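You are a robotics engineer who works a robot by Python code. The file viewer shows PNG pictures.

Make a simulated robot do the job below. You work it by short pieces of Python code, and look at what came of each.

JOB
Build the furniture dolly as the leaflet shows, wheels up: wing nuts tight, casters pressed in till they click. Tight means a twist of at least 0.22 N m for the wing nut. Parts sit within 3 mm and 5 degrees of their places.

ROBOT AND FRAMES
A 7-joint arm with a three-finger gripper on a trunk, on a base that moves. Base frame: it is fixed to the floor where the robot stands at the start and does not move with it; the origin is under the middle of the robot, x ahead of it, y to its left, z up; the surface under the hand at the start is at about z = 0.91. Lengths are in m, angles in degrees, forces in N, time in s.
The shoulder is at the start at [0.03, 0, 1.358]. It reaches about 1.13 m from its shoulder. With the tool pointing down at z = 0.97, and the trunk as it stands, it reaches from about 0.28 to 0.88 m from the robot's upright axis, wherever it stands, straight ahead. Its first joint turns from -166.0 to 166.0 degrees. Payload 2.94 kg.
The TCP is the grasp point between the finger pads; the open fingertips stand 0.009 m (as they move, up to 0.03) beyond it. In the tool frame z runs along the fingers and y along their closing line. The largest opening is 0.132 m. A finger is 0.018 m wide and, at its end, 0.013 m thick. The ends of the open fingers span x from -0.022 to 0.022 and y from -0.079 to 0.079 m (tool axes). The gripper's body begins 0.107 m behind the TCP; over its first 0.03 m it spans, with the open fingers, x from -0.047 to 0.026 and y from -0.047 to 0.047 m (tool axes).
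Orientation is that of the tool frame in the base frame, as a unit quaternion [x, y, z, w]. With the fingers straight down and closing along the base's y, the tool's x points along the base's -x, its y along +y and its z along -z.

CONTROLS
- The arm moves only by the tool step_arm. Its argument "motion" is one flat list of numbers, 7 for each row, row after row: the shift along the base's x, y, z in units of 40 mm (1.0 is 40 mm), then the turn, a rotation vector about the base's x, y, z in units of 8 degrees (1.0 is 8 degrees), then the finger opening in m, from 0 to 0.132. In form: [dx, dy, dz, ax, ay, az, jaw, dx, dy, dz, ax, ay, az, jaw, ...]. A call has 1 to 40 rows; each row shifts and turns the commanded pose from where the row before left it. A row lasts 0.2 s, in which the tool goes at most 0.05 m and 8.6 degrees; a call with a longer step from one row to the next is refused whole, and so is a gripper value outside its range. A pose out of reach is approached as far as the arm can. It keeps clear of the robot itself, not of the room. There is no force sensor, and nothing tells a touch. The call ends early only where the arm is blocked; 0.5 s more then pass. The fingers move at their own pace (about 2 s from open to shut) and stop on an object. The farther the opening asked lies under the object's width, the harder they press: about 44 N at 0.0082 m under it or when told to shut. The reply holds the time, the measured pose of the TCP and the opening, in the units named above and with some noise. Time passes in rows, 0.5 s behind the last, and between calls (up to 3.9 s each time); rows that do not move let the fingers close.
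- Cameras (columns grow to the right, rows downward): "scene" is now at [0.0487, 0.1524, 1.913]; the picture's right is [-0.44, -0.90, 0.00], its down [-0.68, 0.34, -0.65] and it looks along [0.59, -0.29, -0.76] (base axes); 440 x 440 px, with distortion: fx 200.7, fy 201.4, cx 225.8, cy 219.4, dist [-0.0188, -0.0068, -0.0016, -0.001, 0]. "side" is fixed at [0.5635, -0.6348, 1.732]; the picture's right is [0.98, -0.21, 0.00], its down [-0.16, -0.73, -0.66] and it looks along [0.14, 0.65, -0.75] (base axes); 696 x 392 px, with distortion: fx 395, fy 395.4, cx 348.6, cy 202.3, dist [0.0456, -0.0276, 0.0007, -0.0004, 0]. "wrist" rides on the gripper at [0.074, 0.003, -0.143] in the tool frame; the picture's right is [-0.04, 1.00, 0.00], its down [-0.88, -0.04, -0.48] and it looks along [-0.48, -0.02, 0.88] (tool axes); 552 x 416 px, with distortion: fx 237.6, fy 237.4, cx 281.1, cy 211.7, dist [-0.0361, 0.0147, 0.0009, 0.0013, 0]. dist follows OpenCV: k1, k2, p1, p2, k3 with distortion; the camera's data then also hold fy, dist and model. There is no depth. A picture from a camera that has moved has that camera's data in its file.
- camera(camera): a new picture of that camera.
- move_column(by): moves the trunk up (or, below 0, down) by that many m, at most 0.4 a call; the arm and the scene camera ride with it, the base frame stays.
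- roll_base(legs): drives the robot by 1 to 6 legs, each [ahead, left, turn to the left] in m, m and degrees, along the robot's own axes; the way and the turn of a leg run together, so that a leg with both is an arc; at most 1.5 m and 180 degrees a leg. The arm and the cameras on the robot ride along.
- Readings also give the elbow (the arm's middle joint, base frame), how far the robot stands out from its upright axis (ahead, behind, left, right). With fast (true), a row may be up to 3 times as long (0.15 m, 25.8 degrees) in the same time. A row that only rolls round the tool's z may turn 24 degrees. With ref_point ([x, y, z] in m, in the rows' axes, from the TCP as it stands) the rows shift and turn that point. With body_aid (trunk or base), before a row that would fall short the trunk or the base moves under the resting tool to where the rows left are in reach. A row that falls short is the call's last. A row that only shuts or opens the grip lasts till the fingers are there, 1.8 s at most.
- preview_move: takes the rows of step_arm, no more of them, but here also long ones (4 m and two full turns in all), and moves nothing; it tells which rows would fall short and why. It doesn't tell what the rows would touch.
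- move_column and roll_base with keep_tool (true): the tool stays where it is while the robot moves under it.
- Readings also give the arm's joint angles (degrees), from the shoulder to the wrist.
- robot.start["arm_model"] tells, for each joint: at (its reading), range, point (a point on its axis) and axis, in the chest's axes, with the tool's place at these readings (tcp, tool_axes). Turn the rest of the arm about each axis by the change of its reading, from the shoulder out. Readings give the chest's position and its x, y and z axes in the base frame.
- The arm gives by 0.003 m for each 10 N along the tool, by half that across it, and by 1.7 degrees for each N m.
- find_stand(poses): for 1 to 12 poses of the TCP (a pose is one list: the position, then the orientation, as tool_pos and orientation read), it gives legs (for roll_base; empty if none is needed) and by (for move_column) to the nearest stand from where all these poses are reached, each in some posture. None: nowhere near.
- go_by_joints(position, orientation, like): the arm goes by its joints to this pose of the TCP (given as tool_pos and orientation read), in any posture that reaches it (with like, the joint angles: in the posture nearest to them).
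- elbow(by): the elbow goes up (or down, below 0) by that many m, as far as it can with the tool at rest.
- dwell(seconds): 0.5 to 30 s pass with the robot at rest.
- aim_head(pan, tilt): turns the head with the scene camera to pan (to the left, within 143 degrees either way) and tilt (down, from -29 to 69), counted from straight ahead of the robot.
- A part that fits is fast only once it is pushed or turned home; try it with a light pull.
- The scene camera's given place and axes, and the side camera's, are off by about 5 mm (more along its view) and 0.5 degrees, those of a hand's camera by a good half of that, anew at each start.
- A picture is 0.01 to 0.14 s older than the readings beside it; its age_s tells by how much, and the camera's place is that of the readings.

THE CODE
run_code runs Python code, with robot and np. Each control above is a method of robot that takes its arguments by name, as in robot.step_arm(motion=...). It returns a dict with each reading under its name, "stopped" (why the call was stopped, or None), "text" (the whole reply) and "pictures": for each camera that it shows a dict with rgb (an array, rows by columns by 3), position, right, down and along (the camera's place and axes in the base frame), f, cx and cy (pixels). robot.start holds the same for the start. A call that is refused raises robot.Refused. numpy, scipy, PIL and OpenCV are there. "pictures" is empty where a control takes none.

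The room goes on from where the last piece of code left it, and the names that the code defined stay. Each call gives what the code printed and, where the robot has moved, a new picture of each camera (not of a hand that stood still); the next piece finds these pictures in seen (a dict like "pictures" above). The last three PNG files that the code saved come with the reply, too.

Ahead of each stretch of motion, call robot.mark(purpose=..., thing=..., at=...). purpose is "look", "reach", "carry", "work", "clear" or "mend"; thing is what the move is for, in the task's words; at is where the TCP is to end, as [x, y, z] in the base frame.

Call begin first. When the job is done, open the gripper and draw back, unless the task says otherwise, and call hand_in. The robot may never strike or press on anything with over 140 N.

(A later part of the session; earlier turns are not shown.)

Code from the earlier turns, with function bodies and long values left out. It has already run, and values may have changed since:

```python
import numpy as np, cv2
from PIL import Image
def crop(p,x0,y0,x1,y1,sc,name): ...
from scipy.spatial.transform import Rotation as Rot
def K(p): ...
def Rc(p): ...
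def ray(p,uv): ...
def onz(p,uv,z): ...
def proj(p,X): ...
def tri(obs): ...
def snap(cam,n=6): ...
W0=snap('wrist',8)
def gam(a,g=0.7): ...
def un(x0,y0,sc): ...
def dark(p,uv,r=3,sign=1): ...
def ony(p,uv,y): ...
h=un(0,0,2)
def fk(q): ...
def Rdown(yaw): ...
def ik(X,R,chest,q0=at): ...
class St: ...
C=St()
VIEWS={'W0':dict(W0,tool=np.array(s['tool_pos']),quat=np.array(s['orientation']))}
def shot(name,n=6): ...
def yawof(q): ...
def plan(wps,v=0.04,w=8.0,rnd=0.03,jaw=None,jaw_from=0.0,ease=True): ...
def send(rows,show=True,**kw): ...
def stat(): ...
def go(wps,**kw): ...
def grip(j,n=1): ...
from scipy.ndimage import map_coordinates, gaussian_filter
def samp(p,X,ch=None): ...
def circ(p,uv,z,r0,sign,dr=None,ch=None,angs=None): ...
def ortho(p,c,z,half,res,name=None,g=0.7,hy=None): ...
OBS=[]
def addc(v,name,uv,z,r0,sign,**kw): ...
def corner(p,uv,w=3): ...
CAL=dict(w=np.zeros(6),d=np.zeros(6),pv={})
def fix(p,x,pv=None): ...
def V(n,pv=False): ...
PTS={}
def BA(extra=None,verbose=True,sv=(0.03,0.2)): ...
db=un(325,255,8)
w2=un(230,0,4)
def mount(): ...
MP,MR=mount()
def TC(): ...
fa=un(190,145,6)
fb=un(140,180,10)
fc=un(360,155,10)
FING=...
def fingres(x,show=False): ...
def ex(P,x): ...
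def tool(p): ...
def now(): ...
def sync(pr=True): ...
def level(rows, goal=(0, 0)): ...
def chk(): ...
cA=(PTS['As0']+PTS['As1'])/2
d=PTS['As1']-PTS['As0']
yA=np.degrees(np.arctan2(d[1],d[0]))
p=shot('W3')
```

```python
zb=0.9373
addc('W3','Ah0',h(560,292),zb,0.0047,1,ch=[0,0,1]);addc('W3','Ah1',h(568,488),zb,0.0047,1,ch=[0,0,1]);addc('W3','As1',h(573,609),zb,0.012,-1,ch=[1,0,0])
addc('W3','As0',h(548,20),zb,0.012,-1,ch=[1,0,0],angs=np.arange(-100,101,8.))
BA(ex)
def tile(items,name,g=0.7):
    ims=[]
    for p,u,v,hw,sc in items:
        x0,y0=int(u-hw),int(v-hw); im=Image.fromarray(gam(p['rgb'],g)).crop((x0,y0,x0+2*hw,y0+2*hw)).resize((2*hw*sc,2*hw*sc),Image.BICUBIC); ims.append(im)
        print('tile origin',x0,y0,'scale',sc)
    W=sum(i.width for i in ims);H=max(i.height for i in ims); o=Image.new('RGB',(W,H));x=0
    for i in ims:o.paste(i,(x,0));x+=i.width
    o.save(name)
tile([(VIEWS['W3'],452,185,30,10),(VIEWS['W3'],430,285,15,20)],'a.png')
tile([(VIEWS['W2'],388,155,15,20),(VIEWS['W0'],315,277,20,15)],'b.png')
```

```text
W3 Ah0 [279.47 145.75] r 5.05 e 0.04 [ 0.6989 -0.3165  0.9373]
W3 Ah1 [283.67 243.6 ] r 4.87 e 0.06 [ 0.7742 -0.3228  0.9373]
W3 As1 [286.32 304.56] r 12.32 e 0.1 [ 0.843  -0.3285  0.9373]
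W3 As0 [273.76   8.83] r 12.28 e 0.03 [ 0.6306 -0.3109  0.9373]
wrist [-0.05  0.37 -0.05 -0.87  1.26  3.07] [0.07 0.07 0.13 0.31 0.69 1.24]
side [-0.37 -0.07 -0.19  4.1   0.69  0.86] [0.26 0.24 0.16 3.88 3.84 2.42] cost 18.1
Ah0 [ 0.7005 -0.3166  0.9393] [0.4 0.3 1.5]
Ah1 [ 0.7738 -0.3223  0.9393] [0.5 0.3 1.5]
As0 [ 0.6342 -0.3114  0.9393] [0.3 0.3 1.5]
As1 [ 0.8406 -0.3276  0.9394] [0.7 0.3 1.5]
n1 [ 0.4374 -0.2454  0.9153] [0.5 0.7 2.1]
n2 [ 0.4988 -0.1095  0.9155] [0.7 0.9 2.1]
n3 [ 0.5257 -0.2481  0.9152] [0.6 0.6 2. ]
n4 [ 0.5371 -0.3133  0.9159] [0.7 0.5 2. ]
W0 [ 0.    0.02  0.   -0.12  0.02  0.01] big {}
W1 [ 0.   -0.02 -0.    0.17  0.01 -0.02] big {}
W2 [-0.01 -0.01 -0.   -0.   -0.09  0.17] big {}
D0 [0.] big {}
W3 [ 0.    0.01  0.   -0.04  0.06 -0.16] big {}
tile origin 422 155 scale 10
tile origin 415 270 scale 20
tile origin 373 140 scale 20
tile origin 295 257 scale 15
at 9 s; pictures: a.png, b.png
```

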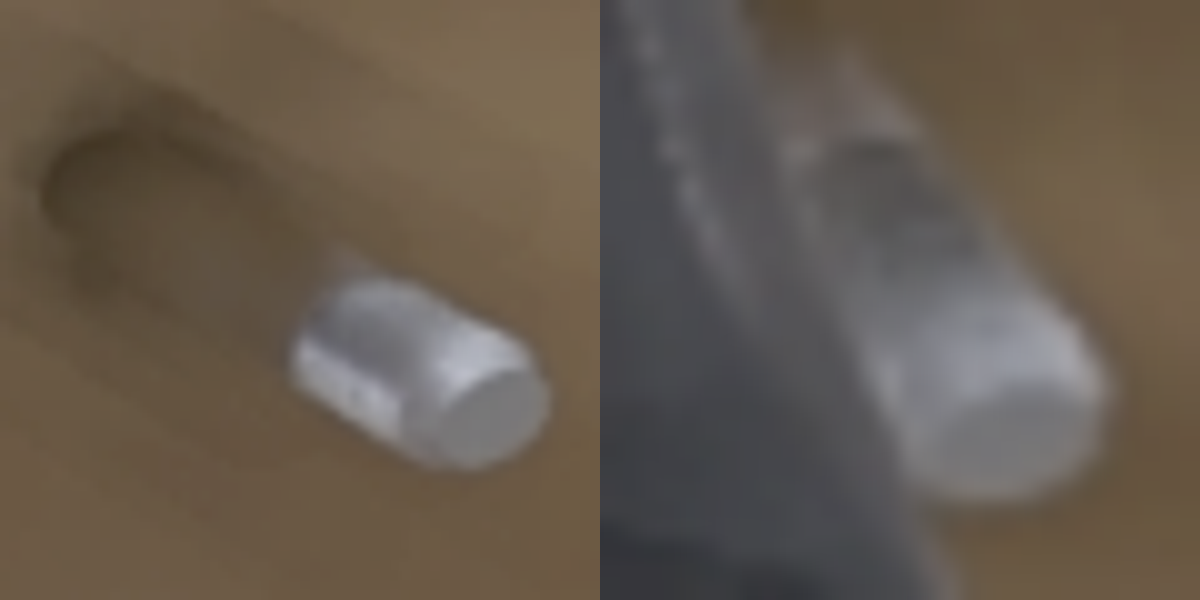

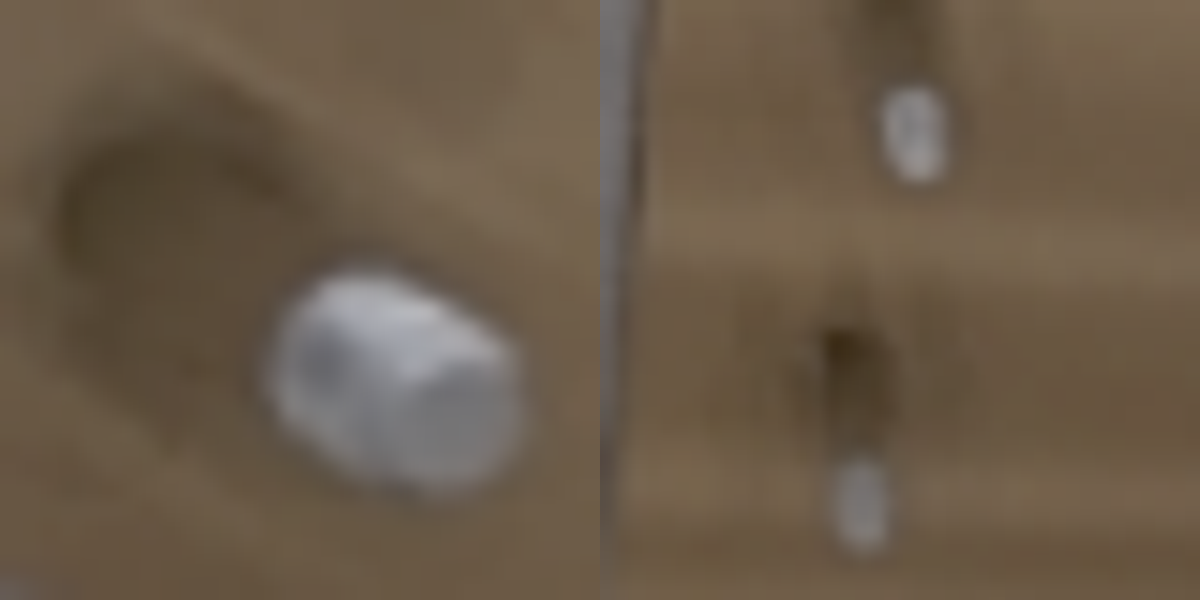

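```python
def ob(v,n,u): OBS.append((v,n,np.array(u,float)))
ob('W3','tA0',un(422,155,10)(493,418));ob('W3','tA1',un(415,270,20)(415,440));ob('W2','tA0',un(373,140,20)(455,418))
ob('W0','tA0',un(295,257,15)(320,162));ob('W0','tA1',un(295,257,15)(262,532))
ob('D0','tA0',db(460,182));ob('D0','tA1',db(718,150))
ex0=ex
def ex(P,x): return np.r_[ex0(P,x),(P['tA0'][2]-P['tA1'][2])/0.0002,(np.linalg.norm(P['tA0']-P['tA1'])-np.linalg.norm(P['Ah0']-P['Ah1']))/0.0002]
BA(ex)
d=PTS['tA1']-PTS['tA0']; print(np.degrees(np.arctan2(d[1],d[0])),np.linalg.norm(d))
print('stud base', [ (z,onz(V('W3'),un(422,155,10)(115,195),z).round(4)) for z in(0.92,0.924,0.928)])
robot.mark(purpose='reach',thing='first blue bar',at=list(C.p))
grip(0.04,2); chk(); p=shot('W4')
```

```text
wrist [-0.08  0.36 -0.05 -0.85  1.17  3.08] [0.06 0.07 0.13 0.31 0.68 1.24]
side [-0.32 -0.01 -0.17  3.41  0.77 -0.52] [0.25 0.23 0.16 3.77 3.84 2.27] cost 21.8
Ah0 [ 0.7006 -0.3166  0.9394] [0.3 0.3 1.5]
Ah1 [ 0.7736 -0.3223  0.9396] [0.5 0.3 1.5]
As0 [ 0.6343 -0.3114  0.9394] [0.3 0.3 1.5]
As1 [ 0.8406 -0.3277  0.9395] [0.6 0.3 1.5]
n1 [ 0.4374 -0.2455  0.9162] [0.5 0.7 2. ]
n2 [ 0.4988 -0.1098  0.9164] [0.7 0.9 2. ]
n3 [ 0.5256 -0.2482  0.9161] [0.6 0.6 2. ]
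n4 [ 0.537  -0.3133  0.9167] [0.6 0.5 1.9]
tA0 [ 0.733  -0.2148  0.9696] [0.4 0.4 1.5]
tA1 [ 0.8059 -0.2203  0.9695] [0.6 0.5 1.5]
W0 [ 0.    0.02  0.   -0.12  0.01  0.01] big {}
W1 [ 0.01 -0.02 -0.    0.16  0.01 -0.03] big {}
W2 [-0.01 -0.01 -0.    0.01 -0.09  0.19] big {}
D0 [0.] big {}
W3 [ 0.    0.01  0.01 -0.05  0.06 -0.16] big {}
-4.330732098390986 0.07316892120545931
stud base [(0.92, array([ 0.739 , -0.2064,  0.92  ])), (0.924, array([ 0.7372, -0.209 ,  0.924 ])), (0.928, array([ 0.7355, -0.2115,  0.928 ]))]
t 10.5 pos [0.7373, -0.3193, 0.9448] err mm [-0.2  0.   0.8] yaw -4.59/-4.52 tilt [ 0.46 -0.02] open 0.0514 q [36.5, 57.6, 21.5, 55.6, 0.5, 44.5, -32.2] chest [0.1124, 0.1187, 1.3574]
true [ 0.7373 -0.32    0.9438] off mm [-0.2 -0.6 -0.2] yaw -4.47 (0.05) tilt [ 0.45 -0.01]
at 11 s; pictures: scene, wrist, side
```

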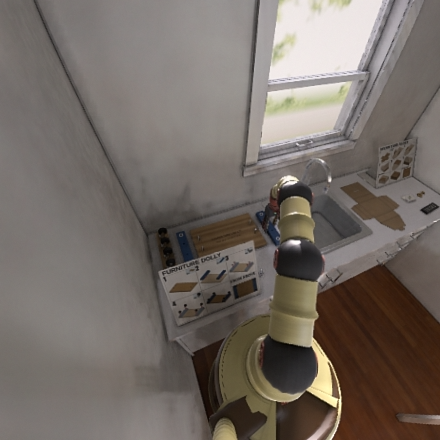

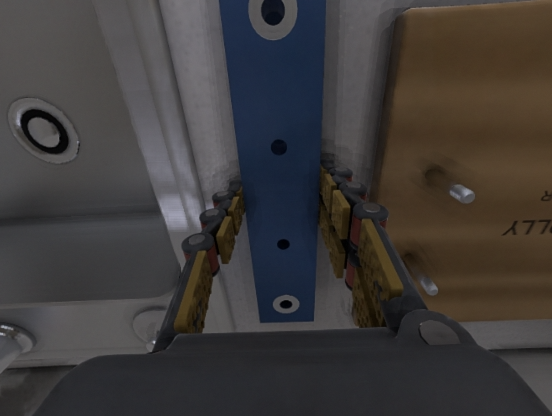

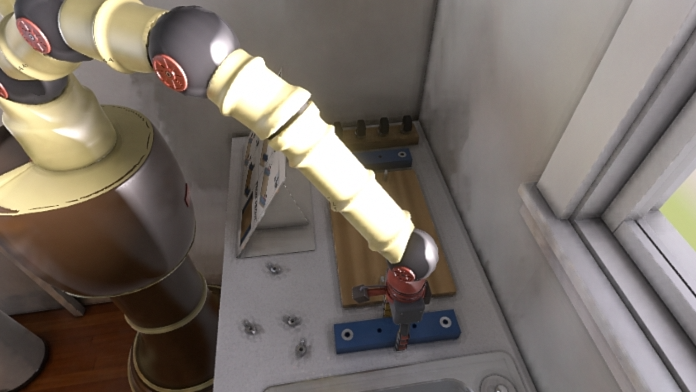

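```python
def held(p,name_uv,zt,r0,sign,**kw):
    q=TC(); q['rgb']=p['rgb']
    u,rr,e,c=circ(q,name_uv,zt,r0,sign,**kw); return c,rr,e
def barpose(p,zt):
    h0=held(p,(279,147),zt,0.0048,1,ch=[0,0,1]);h1=held(p,(283,244),zt,0.0048,1,ch=[0,0,1]);s1=held(p,(286,304),zt,0.012,-1,ch=[1,0,0]);s0=held(p,(273,10),zt,0.012,-1,ch=[1,0,0],angs=np.arange(80,281,8.))
    for a in(s0,h0,h1,s1): print((a[0]*1000).round(2),round(a[1]*1000,2),round(a[2],2))
    return h0[0],h1[0],s0[0],s1[0]
_=barpose(VIEWS['W4'],0.0044)
cS=(PTS['tA0']+PTS['tA1'])/2; yS=-4.33
robot.mark(purpose='carry',thing='first blue bar onto the near studs',at=[cS[0],cS[1],0.958])
go([(C.p[0],C.p[1],1.022,C.yaw),(cS[0],cS[1],1.022,yS),(cS[0],cS[1],1.009,yS)],v=0.03,rnd=0.025)
chk(); p=shot('W5')
_=barpose(p,0.0044)
Image.fromarray(gam(p['rgb'])).resize((1104,832),Image.BICUBIC).save('a.png')
```

```text
[ 1.0388e+02 -1.0000e-01  4.4000e+00] 11.86 0.05
[37.75 -0.06  4.4 ] 4.86 0.05
[-34.79  -0.04   4.4 ] 4.73 0.04
[-1.0059e+02 -2.0000e-02  4.4000e+00] 11.82 0.05
t 13.3 pos [0.7706, -0.2202, 1.0106] err mm [ 1.1 -2.6  1.6] yaw -4.59/-4.33 tilt [ 0.11 -0.  ] open 0.04 q [28.5, 47.5, 23.4, 63.5, 0.1, 44.9, -24.0] chest [0.1122, 0.1209, 1.3582]
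true [ 0.7703 -0.2209  1.0113] off mm [ 0.9 -3.3  2.3] yaw -4.47 (-0.14) tilt [ 0.25 -0.13]
[115.27  -3.57   4.4 ] 15.29 0.75
[38.59  1.32  4.4 ] 4.07 0.57
[-32.49   1.48   4.4 ] 6.25 0.33
[-90.55  -0.43   4.4 ] 10.5 1.28
at 13 s; pictures: scene, wrist, side, a.png
```

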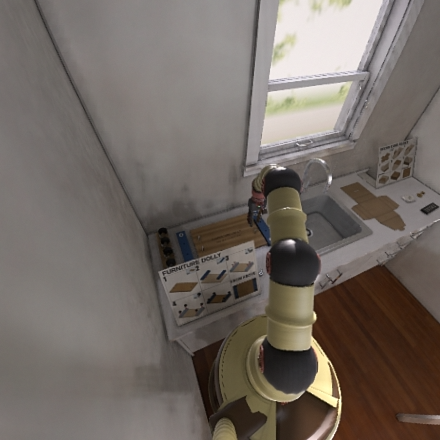

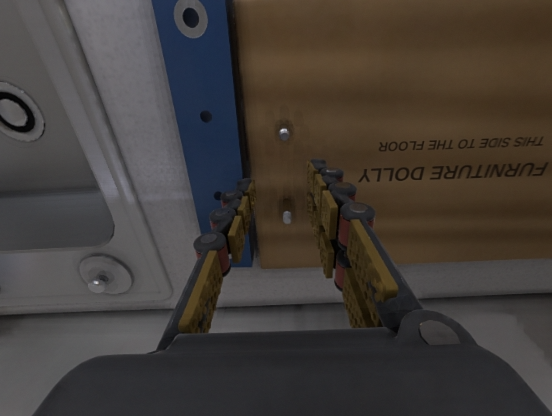

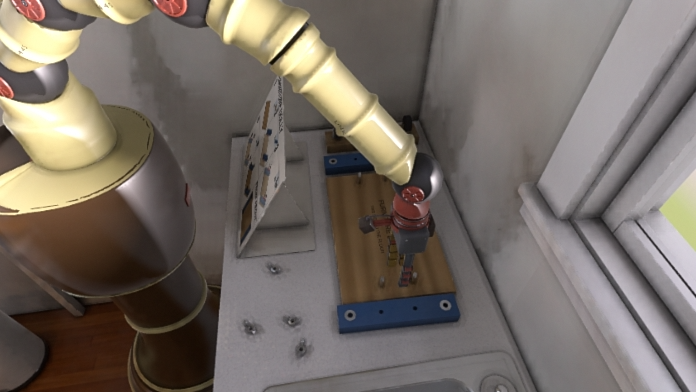

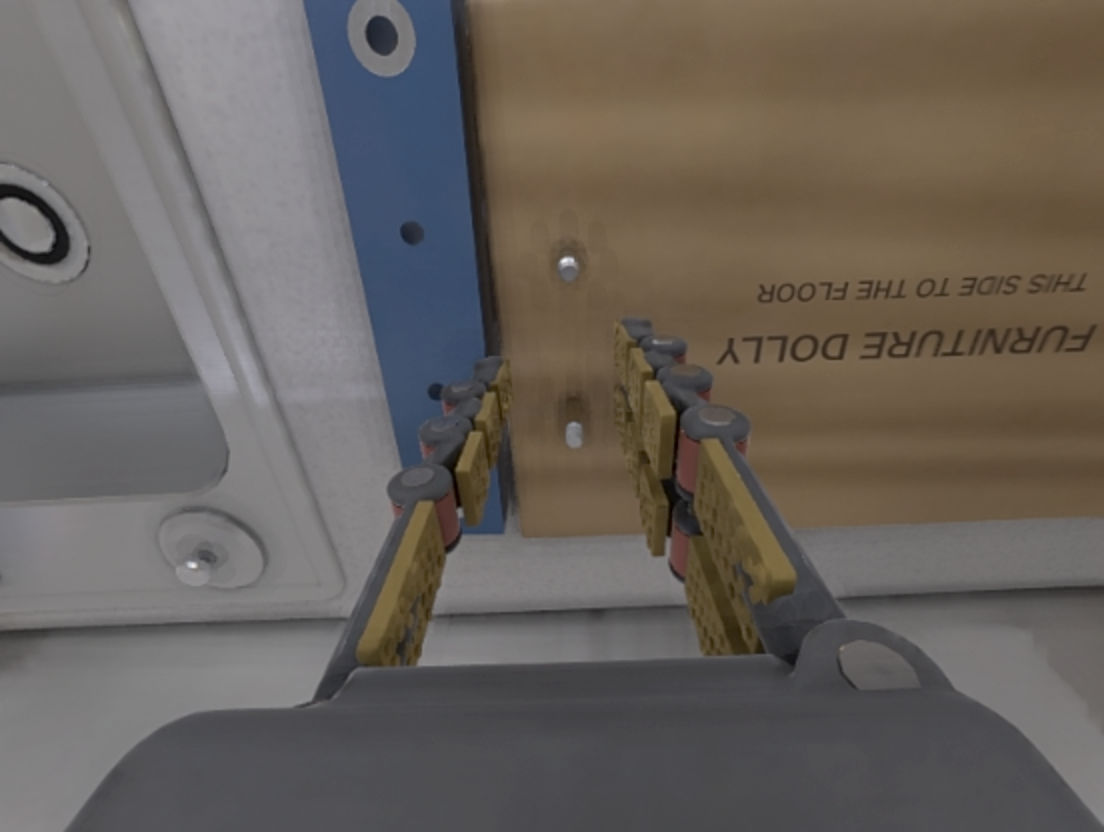

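```python
print(C.last['text'])
ims=[Image.fromarray(gam(VIEWS[k]['rgb'],0.6)).crop((170,140,400,300)).resize((1150,800),Image.BICUBIC) for k in('W4','W5')]
ims[0].save('a.png');ims[1].save('b.png')
D1=snap('side',6); VIEWS['D1']=D1
crop(gam(D1['rgb']),325,235,470,345,8,'c.png')
print('studs expected',proj(V('W5'),[PTS['tA0'],PTS['tA1']]))
for uv,r0,sg,kw in[(h(381,35),0.012,-1,dict(ch=[1,0,0],angs=np.arange(-130,131,10.))),(h(412,232),0.0048,1,dict(ch=[0,0,1]))]:
    print(circ(V('W5'),uv,0.9394,r0,sg,**kw))
for uv in[(350,315),(446,305)]: print(circ(V('D1'),uv,0.9394,0.012,-1,ch=[1,0,0]))
```

```text
clock: 13.3
tool_pos: [0.7706, -0.2202, 1.0106]
orientation: [0.04, 0.999, 0.0, 0.001]
opening: 0.04
joint angles: [28.5, 47.5, 23.4, 63.5, 0.1, 44.9, -24.0]
elbow: [0.4754, -0.0647, 1.5426]
joints allow a turn about the tool's z of: [190.0, -140.0]
trunk travel left (down, up): [-0.422, 0.118]
robot x, y, heading: [0.1036, 0.1207, -0.1]
stands out: [0.73, 0.275, 0.27, 0.404]
chest position: [0.1122, 0.1209, 1.3582]
chest axes: [[1.0, 0.0014, -0.0059], [-0.0014, 1.0, 0.0021], [0.0059, -0.0021, 1.0]]
head pan, tilt: [-26.4, 49.0]
studs expected [[283.08585193 134.86259012]
 [286.22742999 219.15205151]]
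(array([190.37708459,  17.48623363]), np.float64(0.011989735486271101), 0.04737671985430292, array([ 0.64904652, -0.27166836,  0.9394    ]))
(array([205.54549805, 116.09880864]), np.float64(0.0048416170245255625), 0.09867971823399047, array([ 0.7153666 , -0.27820425,  0.9394    ]))
(array([349.66588673, 314.72109816]), np.float64(0.012050549845987805), 0.09217752277509116, array([ 0.64822194, -0.27149041,  0.9394    ]))
(array([444.96566687, 304.6267848 ]), np.float64(0.012086334077863081), 0.08876640052877474, array([ 0.85484336, -0.29120262,  0.9394    ]))
at 13 s; pictures: a.png, b.png, c.png
```

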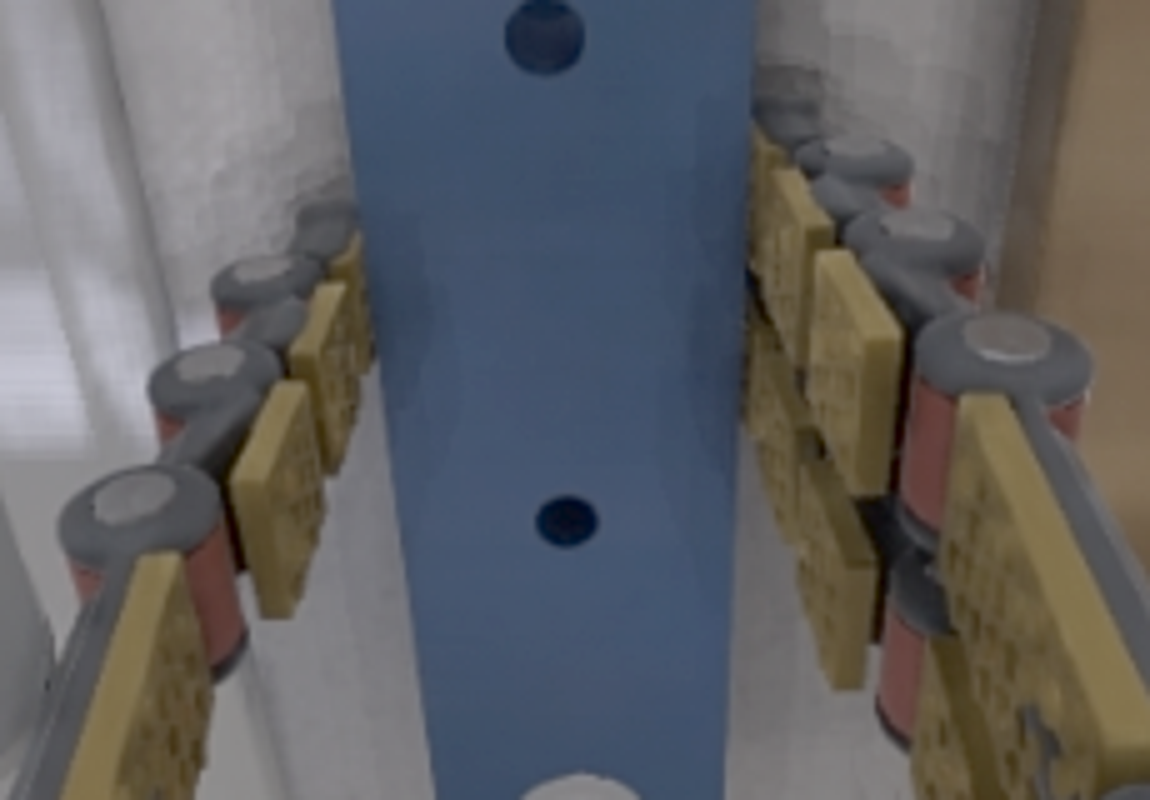

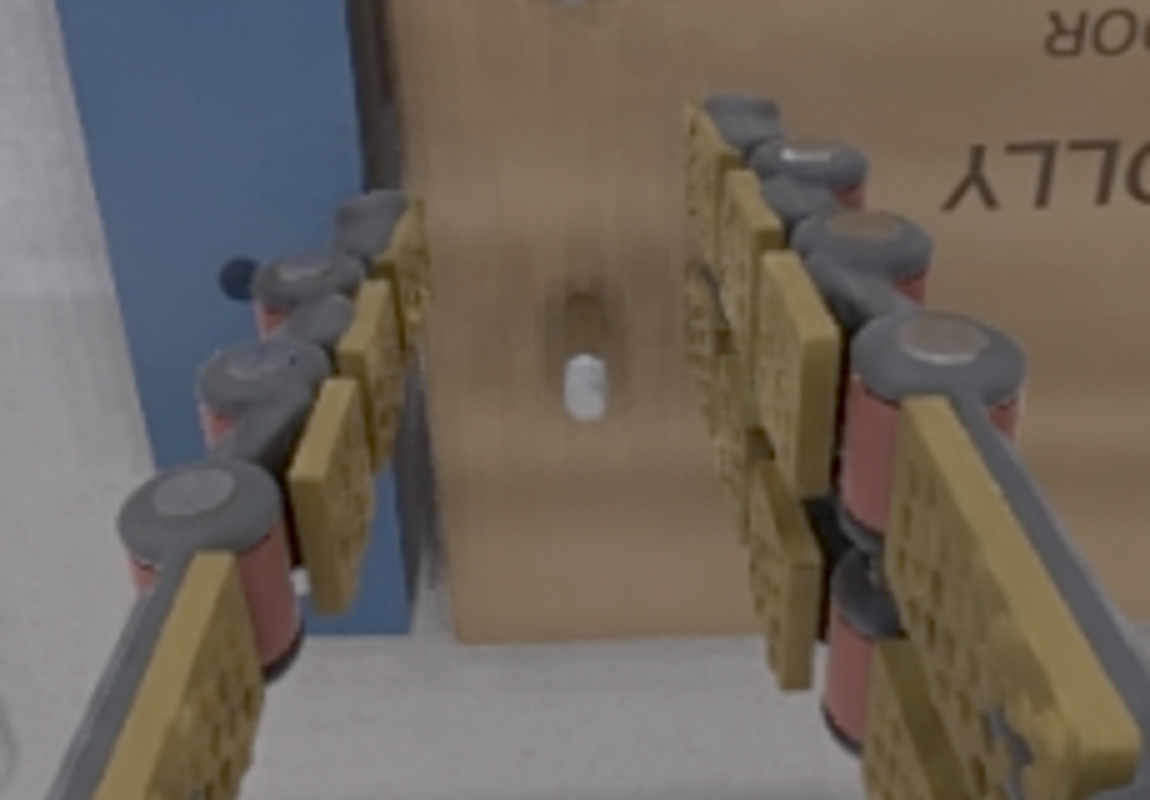

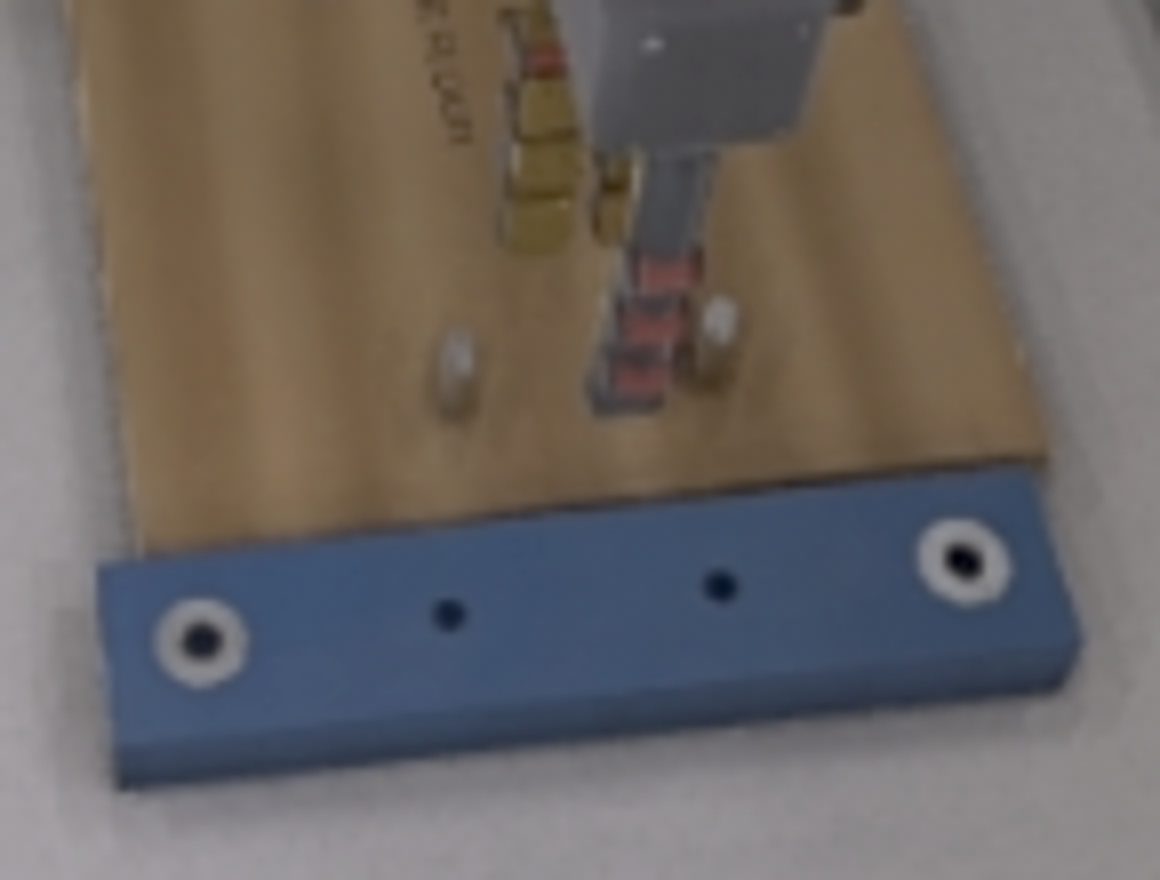

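```python
def sweep(va,vb,c,half,zs,res=0.0005,hy=None):
    out=[]
    for z in zs:
        a=ortho(V(va),c,z,half,res,hy=hy).astype(np.float32).mean(2);b=ortho(V(vb),c,z,half,res,hy=hy).astype(np.float32).mean(2)
        a=gaussian_filter(a,1)-gaussian_filter(a,8);b=gaussian_filter(b,1)-gaussian_filter(b,8)
        out.append((a*b).sum()/np.sqrt((a*a).sum()*(b*b).sum()))
    i=int(np.argmax(out)); return round(zs[i],4),round(out[i],2)
c=onz(V('W3'),h(1060,455),0.927); print(c)
zs=np.arange(0.915,0.94,0.0005)
print(sweep('W3','W5',c,0.014,zs,hy=0.015),sweep('W4','W5',c,0.014,zs,hy=0.015))
c=onz(V('W2'),h(1000,355),0.927); print(c, sweep('W2','W5',c,0.025,zs,hy=0.04),sweep('W0','W5',c,0.025,zs,hy=0.03))
for v,uv in[('W2',w2(497,181)),('W3',h(814,17))]: print(v,[onz(V(v),uv,z).round(4) for z in(0.924,0.928)])
print('far corner',tri([(V('W5'),un(170,140,5)(457,640)),(V('W3'),h(716,652)),(V('D0'),db(1048,294))]))
print('near corner',tri([(V('W2'),w2(497,181)),(V('W3'),h(814,17)),(V('D0'),db(143,402))]))
# counter
c=onz(V('W3'),h(440,200),0.91); print('counter',c,sweep('W2','W3',[0.66,-0.362],0.02,np.arange(0.90,0.925,0.0005),hy=0.012))
ortho(V('W5'),(0.76,-0.25),0.9265,0.14,0.0003,'a.png',hy=0.08);
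```

```text
[ 0.79189161 -0.123267    0.927     ]
(np.float64(0.9295), np.float32(0.61)) (np.float64(0.927), np.float32(0.57))
[ 0.78053949 -0.07574786  0.927     ] (np.float64(0.9265), np.float32(0.89)) (np.float64(0.93), np.float32(0.66))
W2 [array([ 0.6388, -0.2402,  0.924 ]), array([ 0.6392, -0.2413,  0.928 ])]
W3 [array([ 0.6388, -0.2401,  0.924 ]), array([ 0.6395, -0.2419,  0.928 ])]
far corner (array([ 0.89409432, -0.26018354,  0.92936232]), [0.0005, 0.0009, 0.001])
near corner (array([ 0.6390261 , -0.24070375,  0.92671564]), [0.0002, 0.0006, 0.0008])
counter [ 0.67156514 -0.35378633  0.91      ] (np.float64(0.923), np.float32(0.91))
at 13 s; pictures: a.png
```

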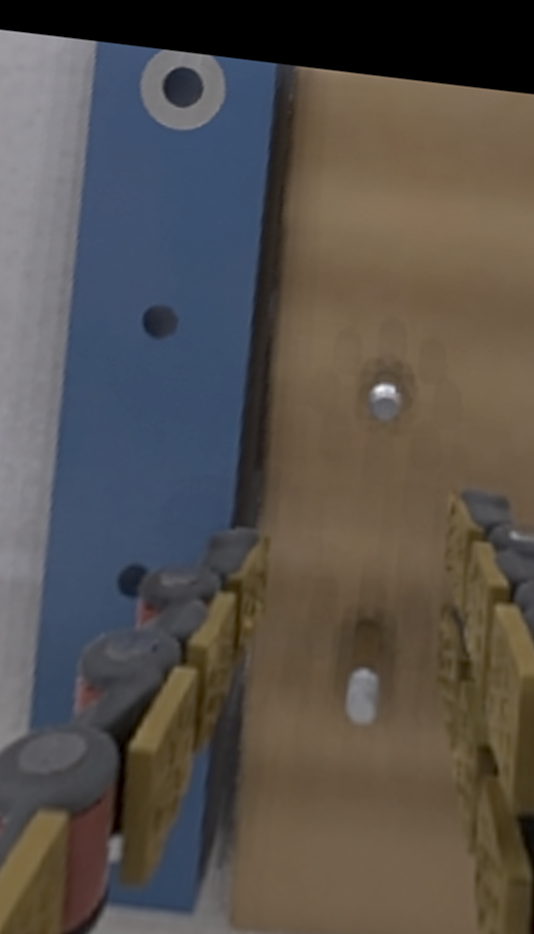

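```python
sync()
cA=np.array([0.7520,-0.2815]); yA=-5.45
robot.mark(purpose='mend',thing='first blue bar (slipped out, pick it up again)',at=[cA[0],cA[1],0.958])
send(level(plan([(cA[0],cA[1],1.011,yA),(cA[0],cA[1],0.958,yA)],v=0.025,rnd=0.02,jaw=0.068)))
chk(); p=shot('W6')
Image.fromarray(gam(p['rgb'])).resize((1104,832),Image.BICUBIC).save('a.png')
```

```text
true [ 0.7703 -0.2209  1.0113] off mm [ 0.9 -3.3  2.3] yaw -4.47 (-0.14) tilt [ 0.25 -0.13]
t 14.8 pos [0.7528, -0.2789, 0.9591] err mm [0.8 2.6 1.1] yaw -5.04/-5.45 tilt [0.12 0.11] open 0.0678 q [33.2, 54.6, 22.6, 58.0, 0.3, 44.3, -28.4] chest [0.112, 0.1198, 1.3579]
true [ 0.7529 -0.2793  0.9589] off mm [0.9 2.2 0.9] yaw -4.98 (0.47) tilt [0.15 0.07]
at 15 s; pictures: scene, wrist, side, a.png
```

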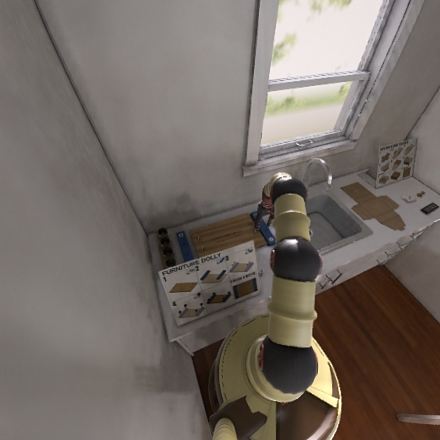

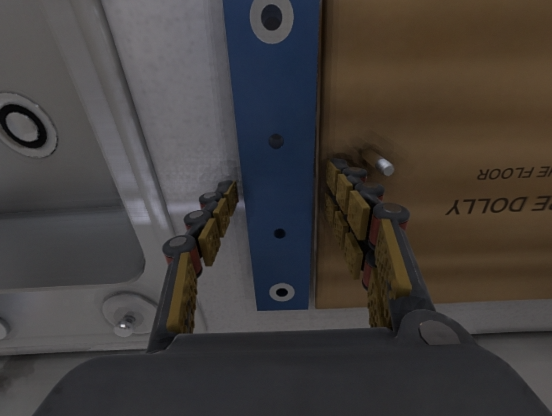

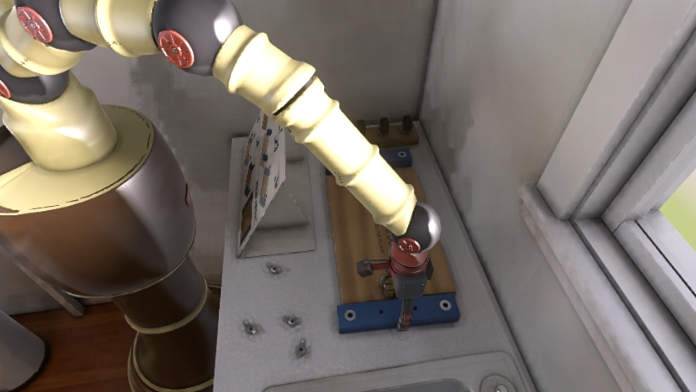

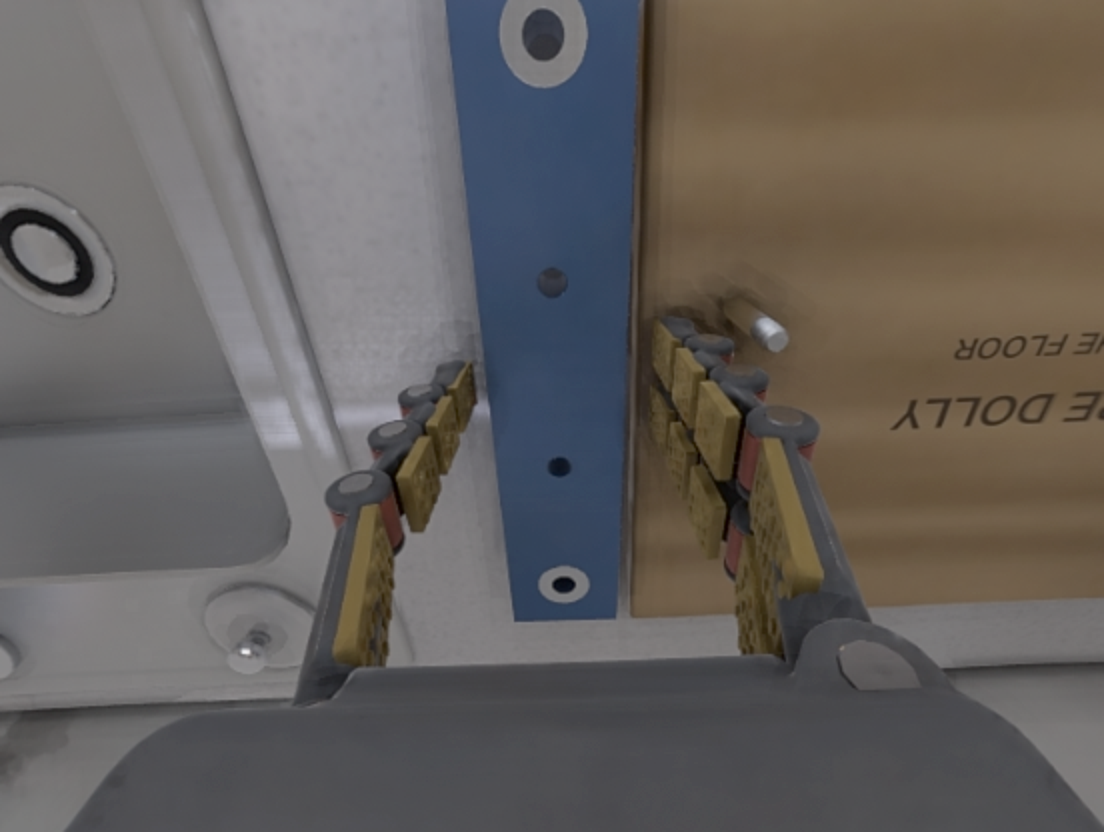

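```python
chk()
grip(0.0,1); chk(); p=shot('W7'); _=barpose(p,0.019) if 0 else None
def barpose(p,zt,uvs):
    out=[]
    for uv,r0,sg,kw in zip(uvs,(0.012,0.0048,0.0048,0.012),(-1,1,1,-1),(dict(ch=[1,0,0],angs=np.arange(70,291,8.)),dict(ch=[0,0,1]),dict(ch=[0,0,1]),dict(ch=[1,0,0]))):
        a=held(p,uv,zt,r0,sg,**kw); out.append(a[0]); print((a[0]*1000).round(2).tolist(),round(a[1]*1000,2),round(a[2],2))
    return out
uvs=[(273,17),(278,141),(282,233),(284,292)]
_=barpose(p,0.0188,uvs)
go([(C.p[0],C.p[1],C.p[2]+0.02,C.yaw)],v=0.015); chk(); p=shot('W8')
_=barpose(p,0.0188,uvs)
Image.fromarray(gam(p['rgb'])).resize((1104,832),Image.BICUBIC).save('a.png')
```

```text
true [ 0.7529 -0.2793  0.9589] off mm [0.9 2.2 0.9] yaw -4.98 (0.47) tilt [0.15 0.07]
t 16.4 pos [0.7541, -0.2783, 0.96] err mm [2.1 3.2 2. ] yaw -5.27/-5.45 tilt [0.03 0.57] open 0.0516 q [33.3, 55.2, 22.2, 57.4, 0.9, 45.2, -28.7] chest [0.1112, 0.1212, 1.3567]
true [ 0.754  -0.2782  0.9609] off mm [2.  3.3 2.9] yaw -5.17 (0.28) tilt [0.08 0.6 ]
[104.47, -0.65, 18.8] 11.73 0.03
[39.0, -0.36, 18.8] 4.91 0.1
[-33.12, 0.28, 18.8] 4.73 0.04
[-99.0, 0.62, 18.8] 11.82 0.08
t 17.7 pos [0.753, -0.2793, 0.976] err mm [ 1.   2.2 -2. ] yaw -5.04/-5.45 tilt [-0.22  0.24] open 0.0516 q [33.2, 53.0, 22.4, 58.9, 0.2, 45.6, -28.1] chest [0.1125, 0.1201, 1.3586]
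true [ 0.7524 -0.2787  0.977 ] off mm [ 0.4  2.8 -1. ] yaw -5.13 (0.32) tilt [-0.24  0.17]
[104.46, -0.64, 18.8] 11.73 0.04
[39.15, -0.36, 18.8] 4.92 0.12
[-33.17, 0.23, 18.8] 4.71 0.04
[-99.2, 0.57, 18.8] 11.87 0.07
at 18 s; pictures: scene, wrist, side, a.png
```

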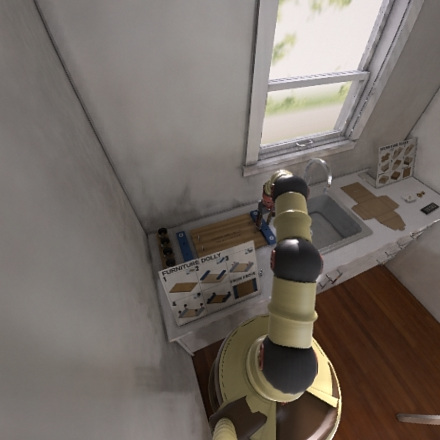

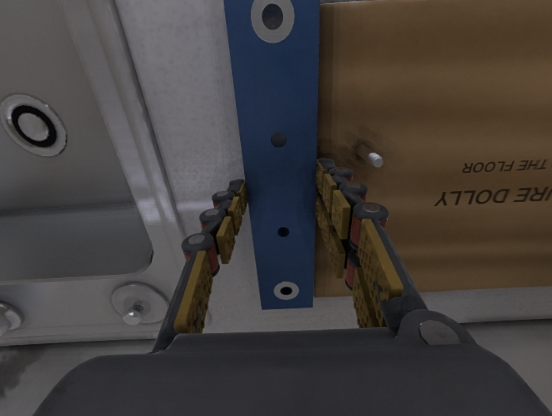

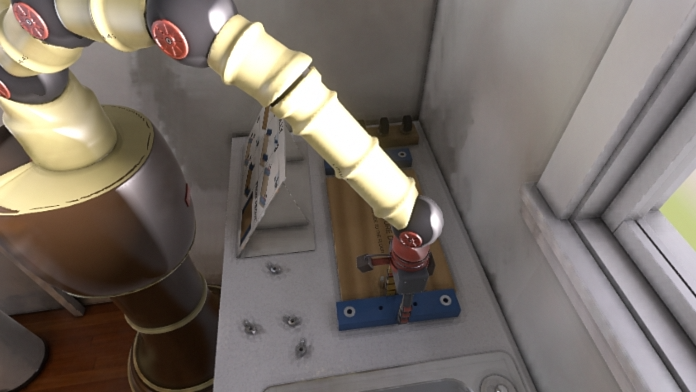

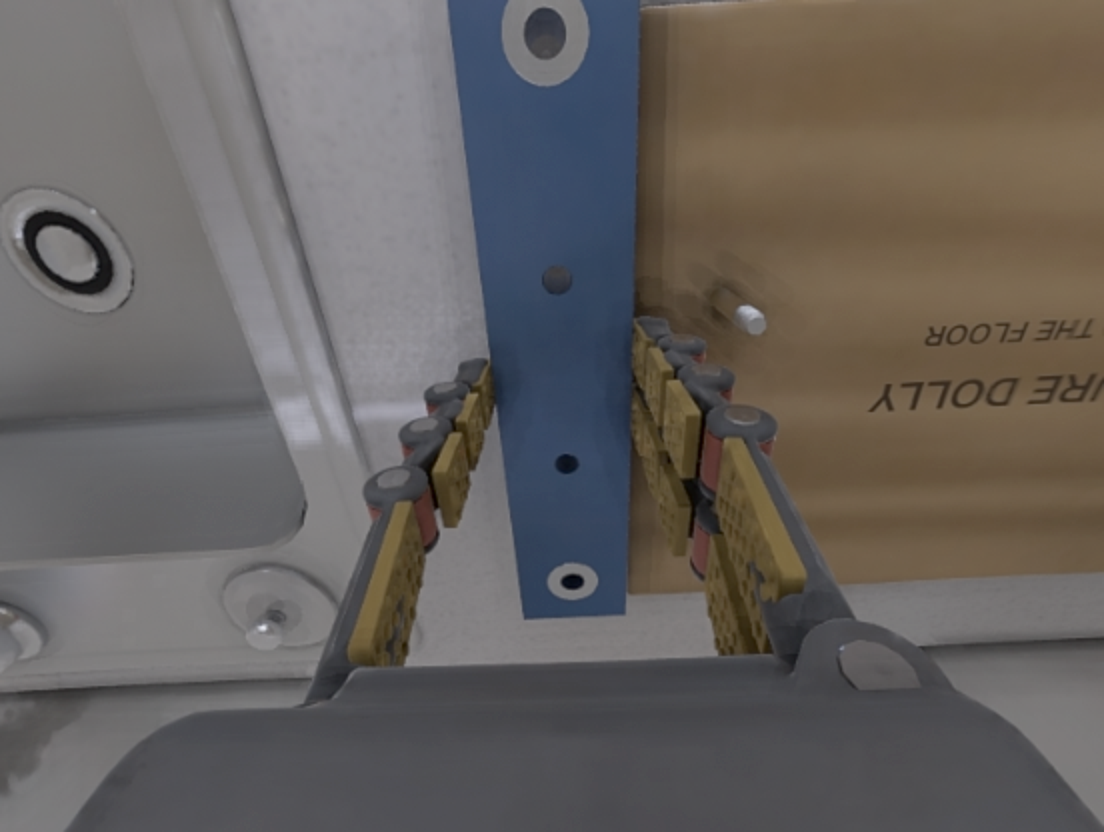

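```python
robot.mark(purpose='carry',thing='first blue bar onto the near studs',at=[0.7711,-0.2177,0.978])
go([(C.p[0],C.p[1],1.036,C.yaw),(0.7711,-0.2177,1.036,-4.8),(0.7711,-0.2177,1.027,-4.8)],v=0.022,rnd=0.02)
chk(); p=shot('W9'); stat()
B_=barpose(p,0.0217,uvs)
Image.fromarray(gam(p['rgb'])).resize((1104,832),Image.BICUBIC).save('a.png')
tile([(p,278,140,15,20)],'b.png',0.5)
```

```text
t 19.6 pos [0.7696, -0.2152, 1.0266] err mm [-1.5  2.5 -0.4] yaw -4.82/-4.80 tilt [-0.1   0.23] open 0.0516 q [28.2, 46.1, 23.3, 64.1, 0.3, 46.4, -23.6] chest [0.1133, 0.1195, 1.3576]
true [ 0.7713 -0.2159  1.0246] off mm [ 0.2  1.8 -2.4] yaw -4.53 (0.27) tilt [-0.14  0.2 ]
t 19.6 pos [0.7696, -0.2152, 1.0266] err mm [-1.5  2.5 -0.4] yaw -4.82/-4.80 tilt [-0.1   0.23] open 0.0516 q [28.2, 46.1, 23.3, 64.1, 0.3, 46.4, -23.6] chest [0.1133, 0.1195, 1.3576]
[105.03, -0.69, 21.7] 11.94 0.03
[38.49, -0.32, 21.7] 4.88 0.08
[-35.07, 0.18, 21.7] 4.77 0.04
[-102.32, 0.54, 21.7] 12.07 0.07
tile origin 263 125 scale 20
at 20 s; pictures: scene, wrist, side, a.png, b.png
```

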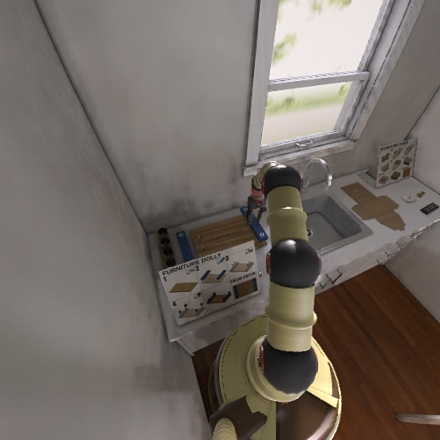

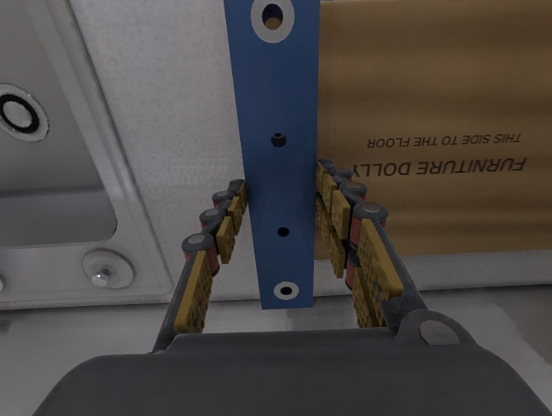

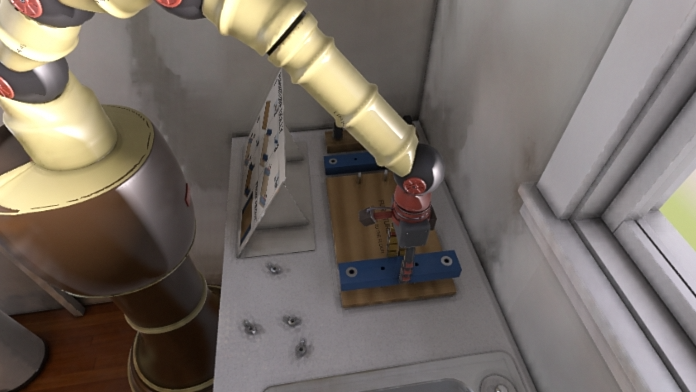

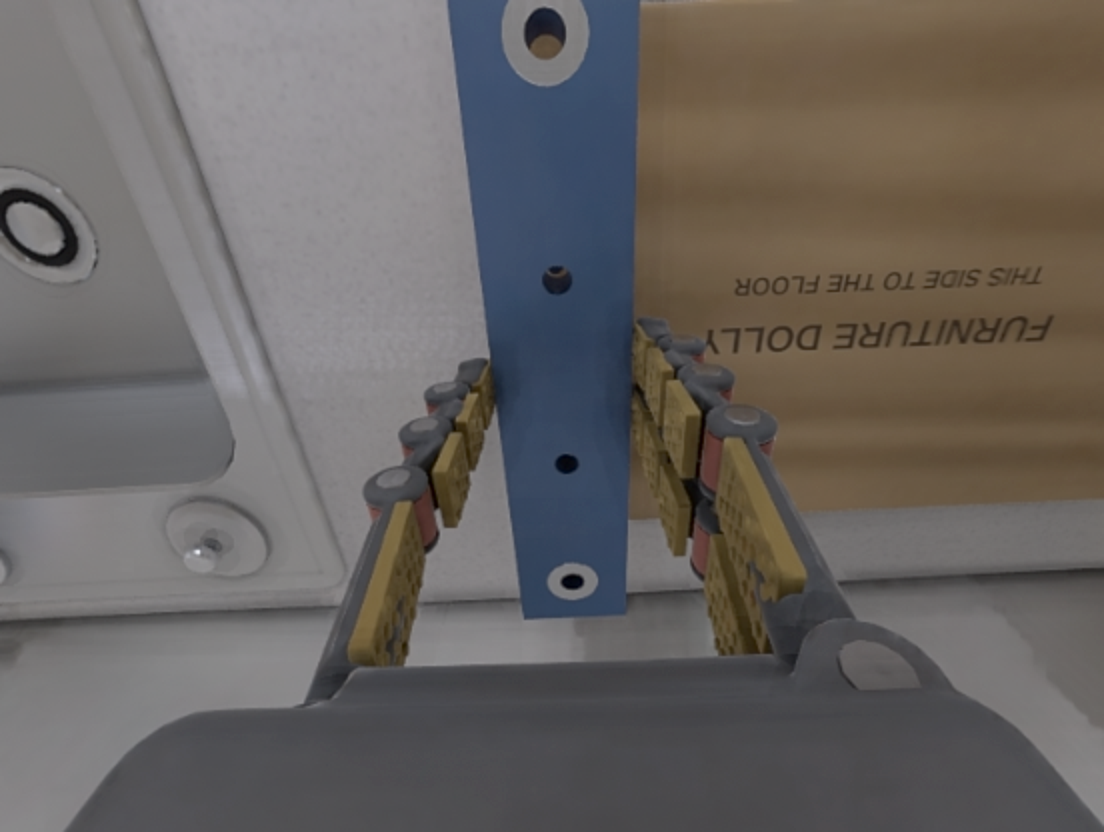

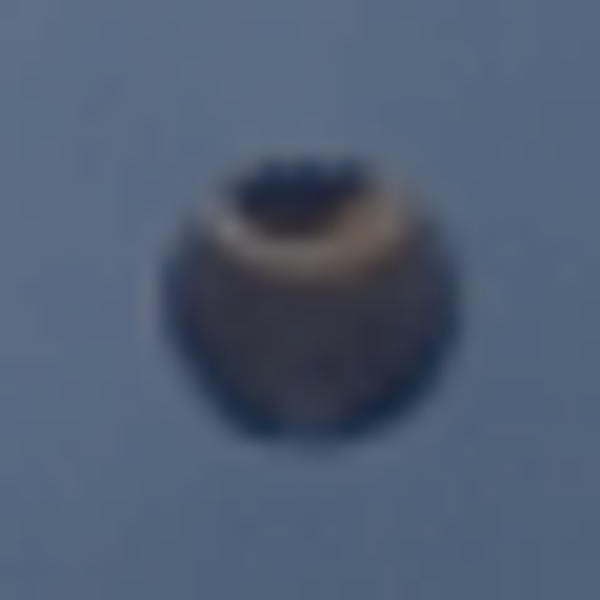

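```python
tile([(VIEWS['W5'],283,133,10,30),(VIEWS['W5'],286,217,10,30)],'a.png')
tile([(VIEWS['W6'],386,168,10,30),(VIEWS['W8'],376,160,10,30)],'b.png')
t,R=tool(VIEWS['W9'])
for b,k in((B_[1],'tA0'),(B_[2],'tA1')):
    X=t+R@(b+[0,0,0.028]); print(k,X.round(4),((PTS[k]-X)*1000).round(1))
for v,o in(('W5',(273,123)),('W6',(376,158)),('W8',(366,150))): print(v,((proj(V(v),PTS['tA0'])[0]+.5-o)*30-.5).round(0))
print(((proj(V('W5'),PTS['tA1'])[0]+.5-(276,207))*30-.5).round(0))
print('W9',((proj(V('W9'),PTS['tA0'])[0]+.5-(263,125))*20-.5).round(0))
```

```text
tile origin 273 123 scale 30
tile origin 276 207 scale 30
tile origin 376 158 scale 30
tile origin 366 150 scale 30
tA0 [ 0.7328 -0.213   0.975 ] [ 0.1 -1.8 -5.4]
tA1 [ 0.8062 -0.2183  0.9748] [-0.3 -2.  -5.3]
W5 [317. 370.]
W6 [376. 387.]
W8 [298. 370.]
[321. 379.]
W9 [273. 141.]
at 20 s; pictures: a.png, b.png
```

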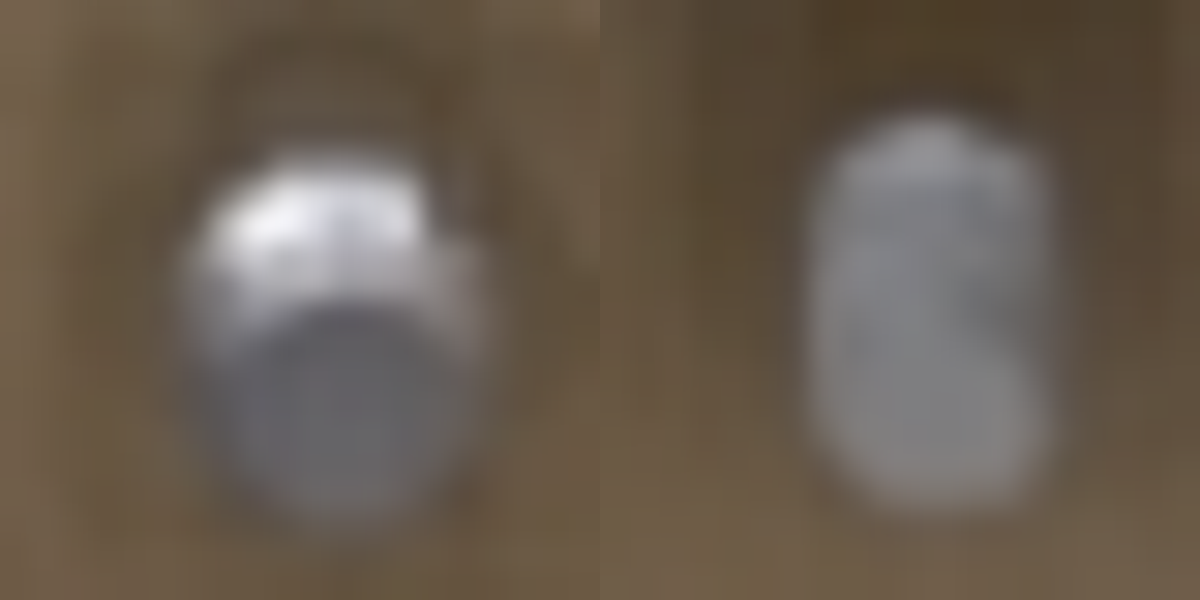

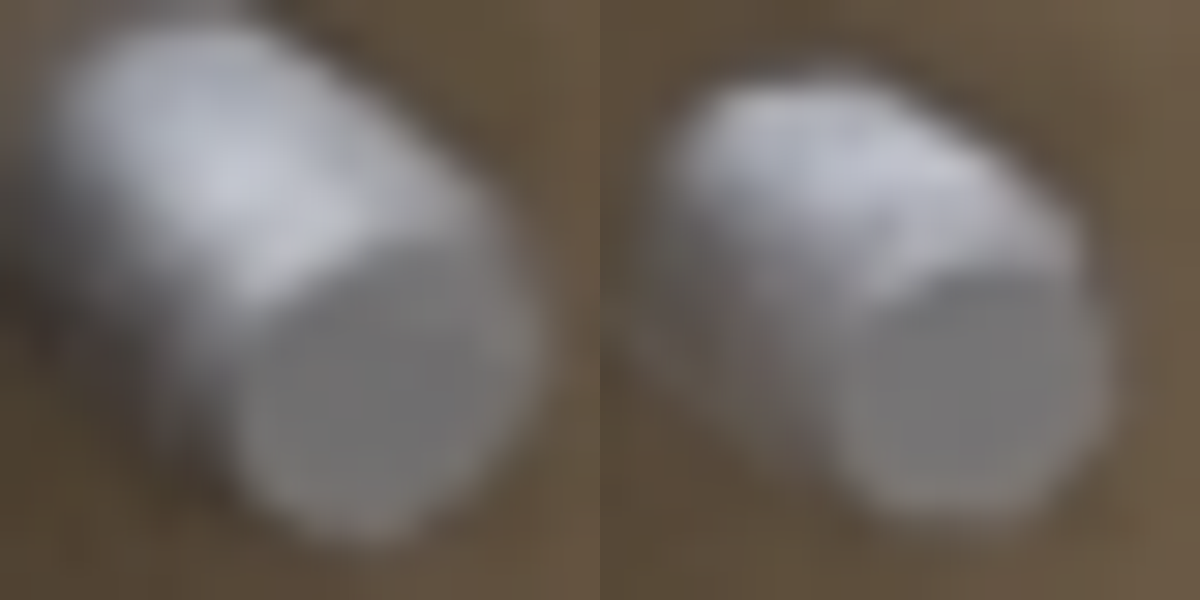

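```python
x,y,z=C.p
go([(x+0.0007,y-0.0012,z-0.003,-4.9),(x+0.0007,y-0.0012,z-0.017,-4.9)],v=0.007,rnd=0.002)
chk(); p=shot('W10'); B_=barpose(p,0.0217,uvs)
tile([(p,278,140,15,20),(p,283,232,15,20)],'b.png',0.5)
```

```text
t 20.8 pos [0.771, -0.2156, 1.009] err mm [-0.8  3.3 -1. ] yaw -4.81/-4.90 tilt [0.   0.11] open 0.0516 q [28.2, 47.6, 23.6, 63.3, 0.2, 45.3, -23.6] chest [0.1129, 0.1198, 1.3577]
true [ 0.7727 -0.2164  1.0098] off mm [ 0.9  2.5 -0.2] yaw -4.67 (0.23) tilt [-0.    0.05]
[105.05, -0.69, 21.7] 11.94 0.03
[38.47, -0.35, 21.7] 4.87 0.1
[-35.08, 0.17, 21.7] 4.77 0.04
[-102.29, 0.53, 21.7] 12.07 0.09
tile origin 263 125 scale 20
tile origin 268 217 scale 20
at 21 s; pictures: scene, wrist, side, b.png
```

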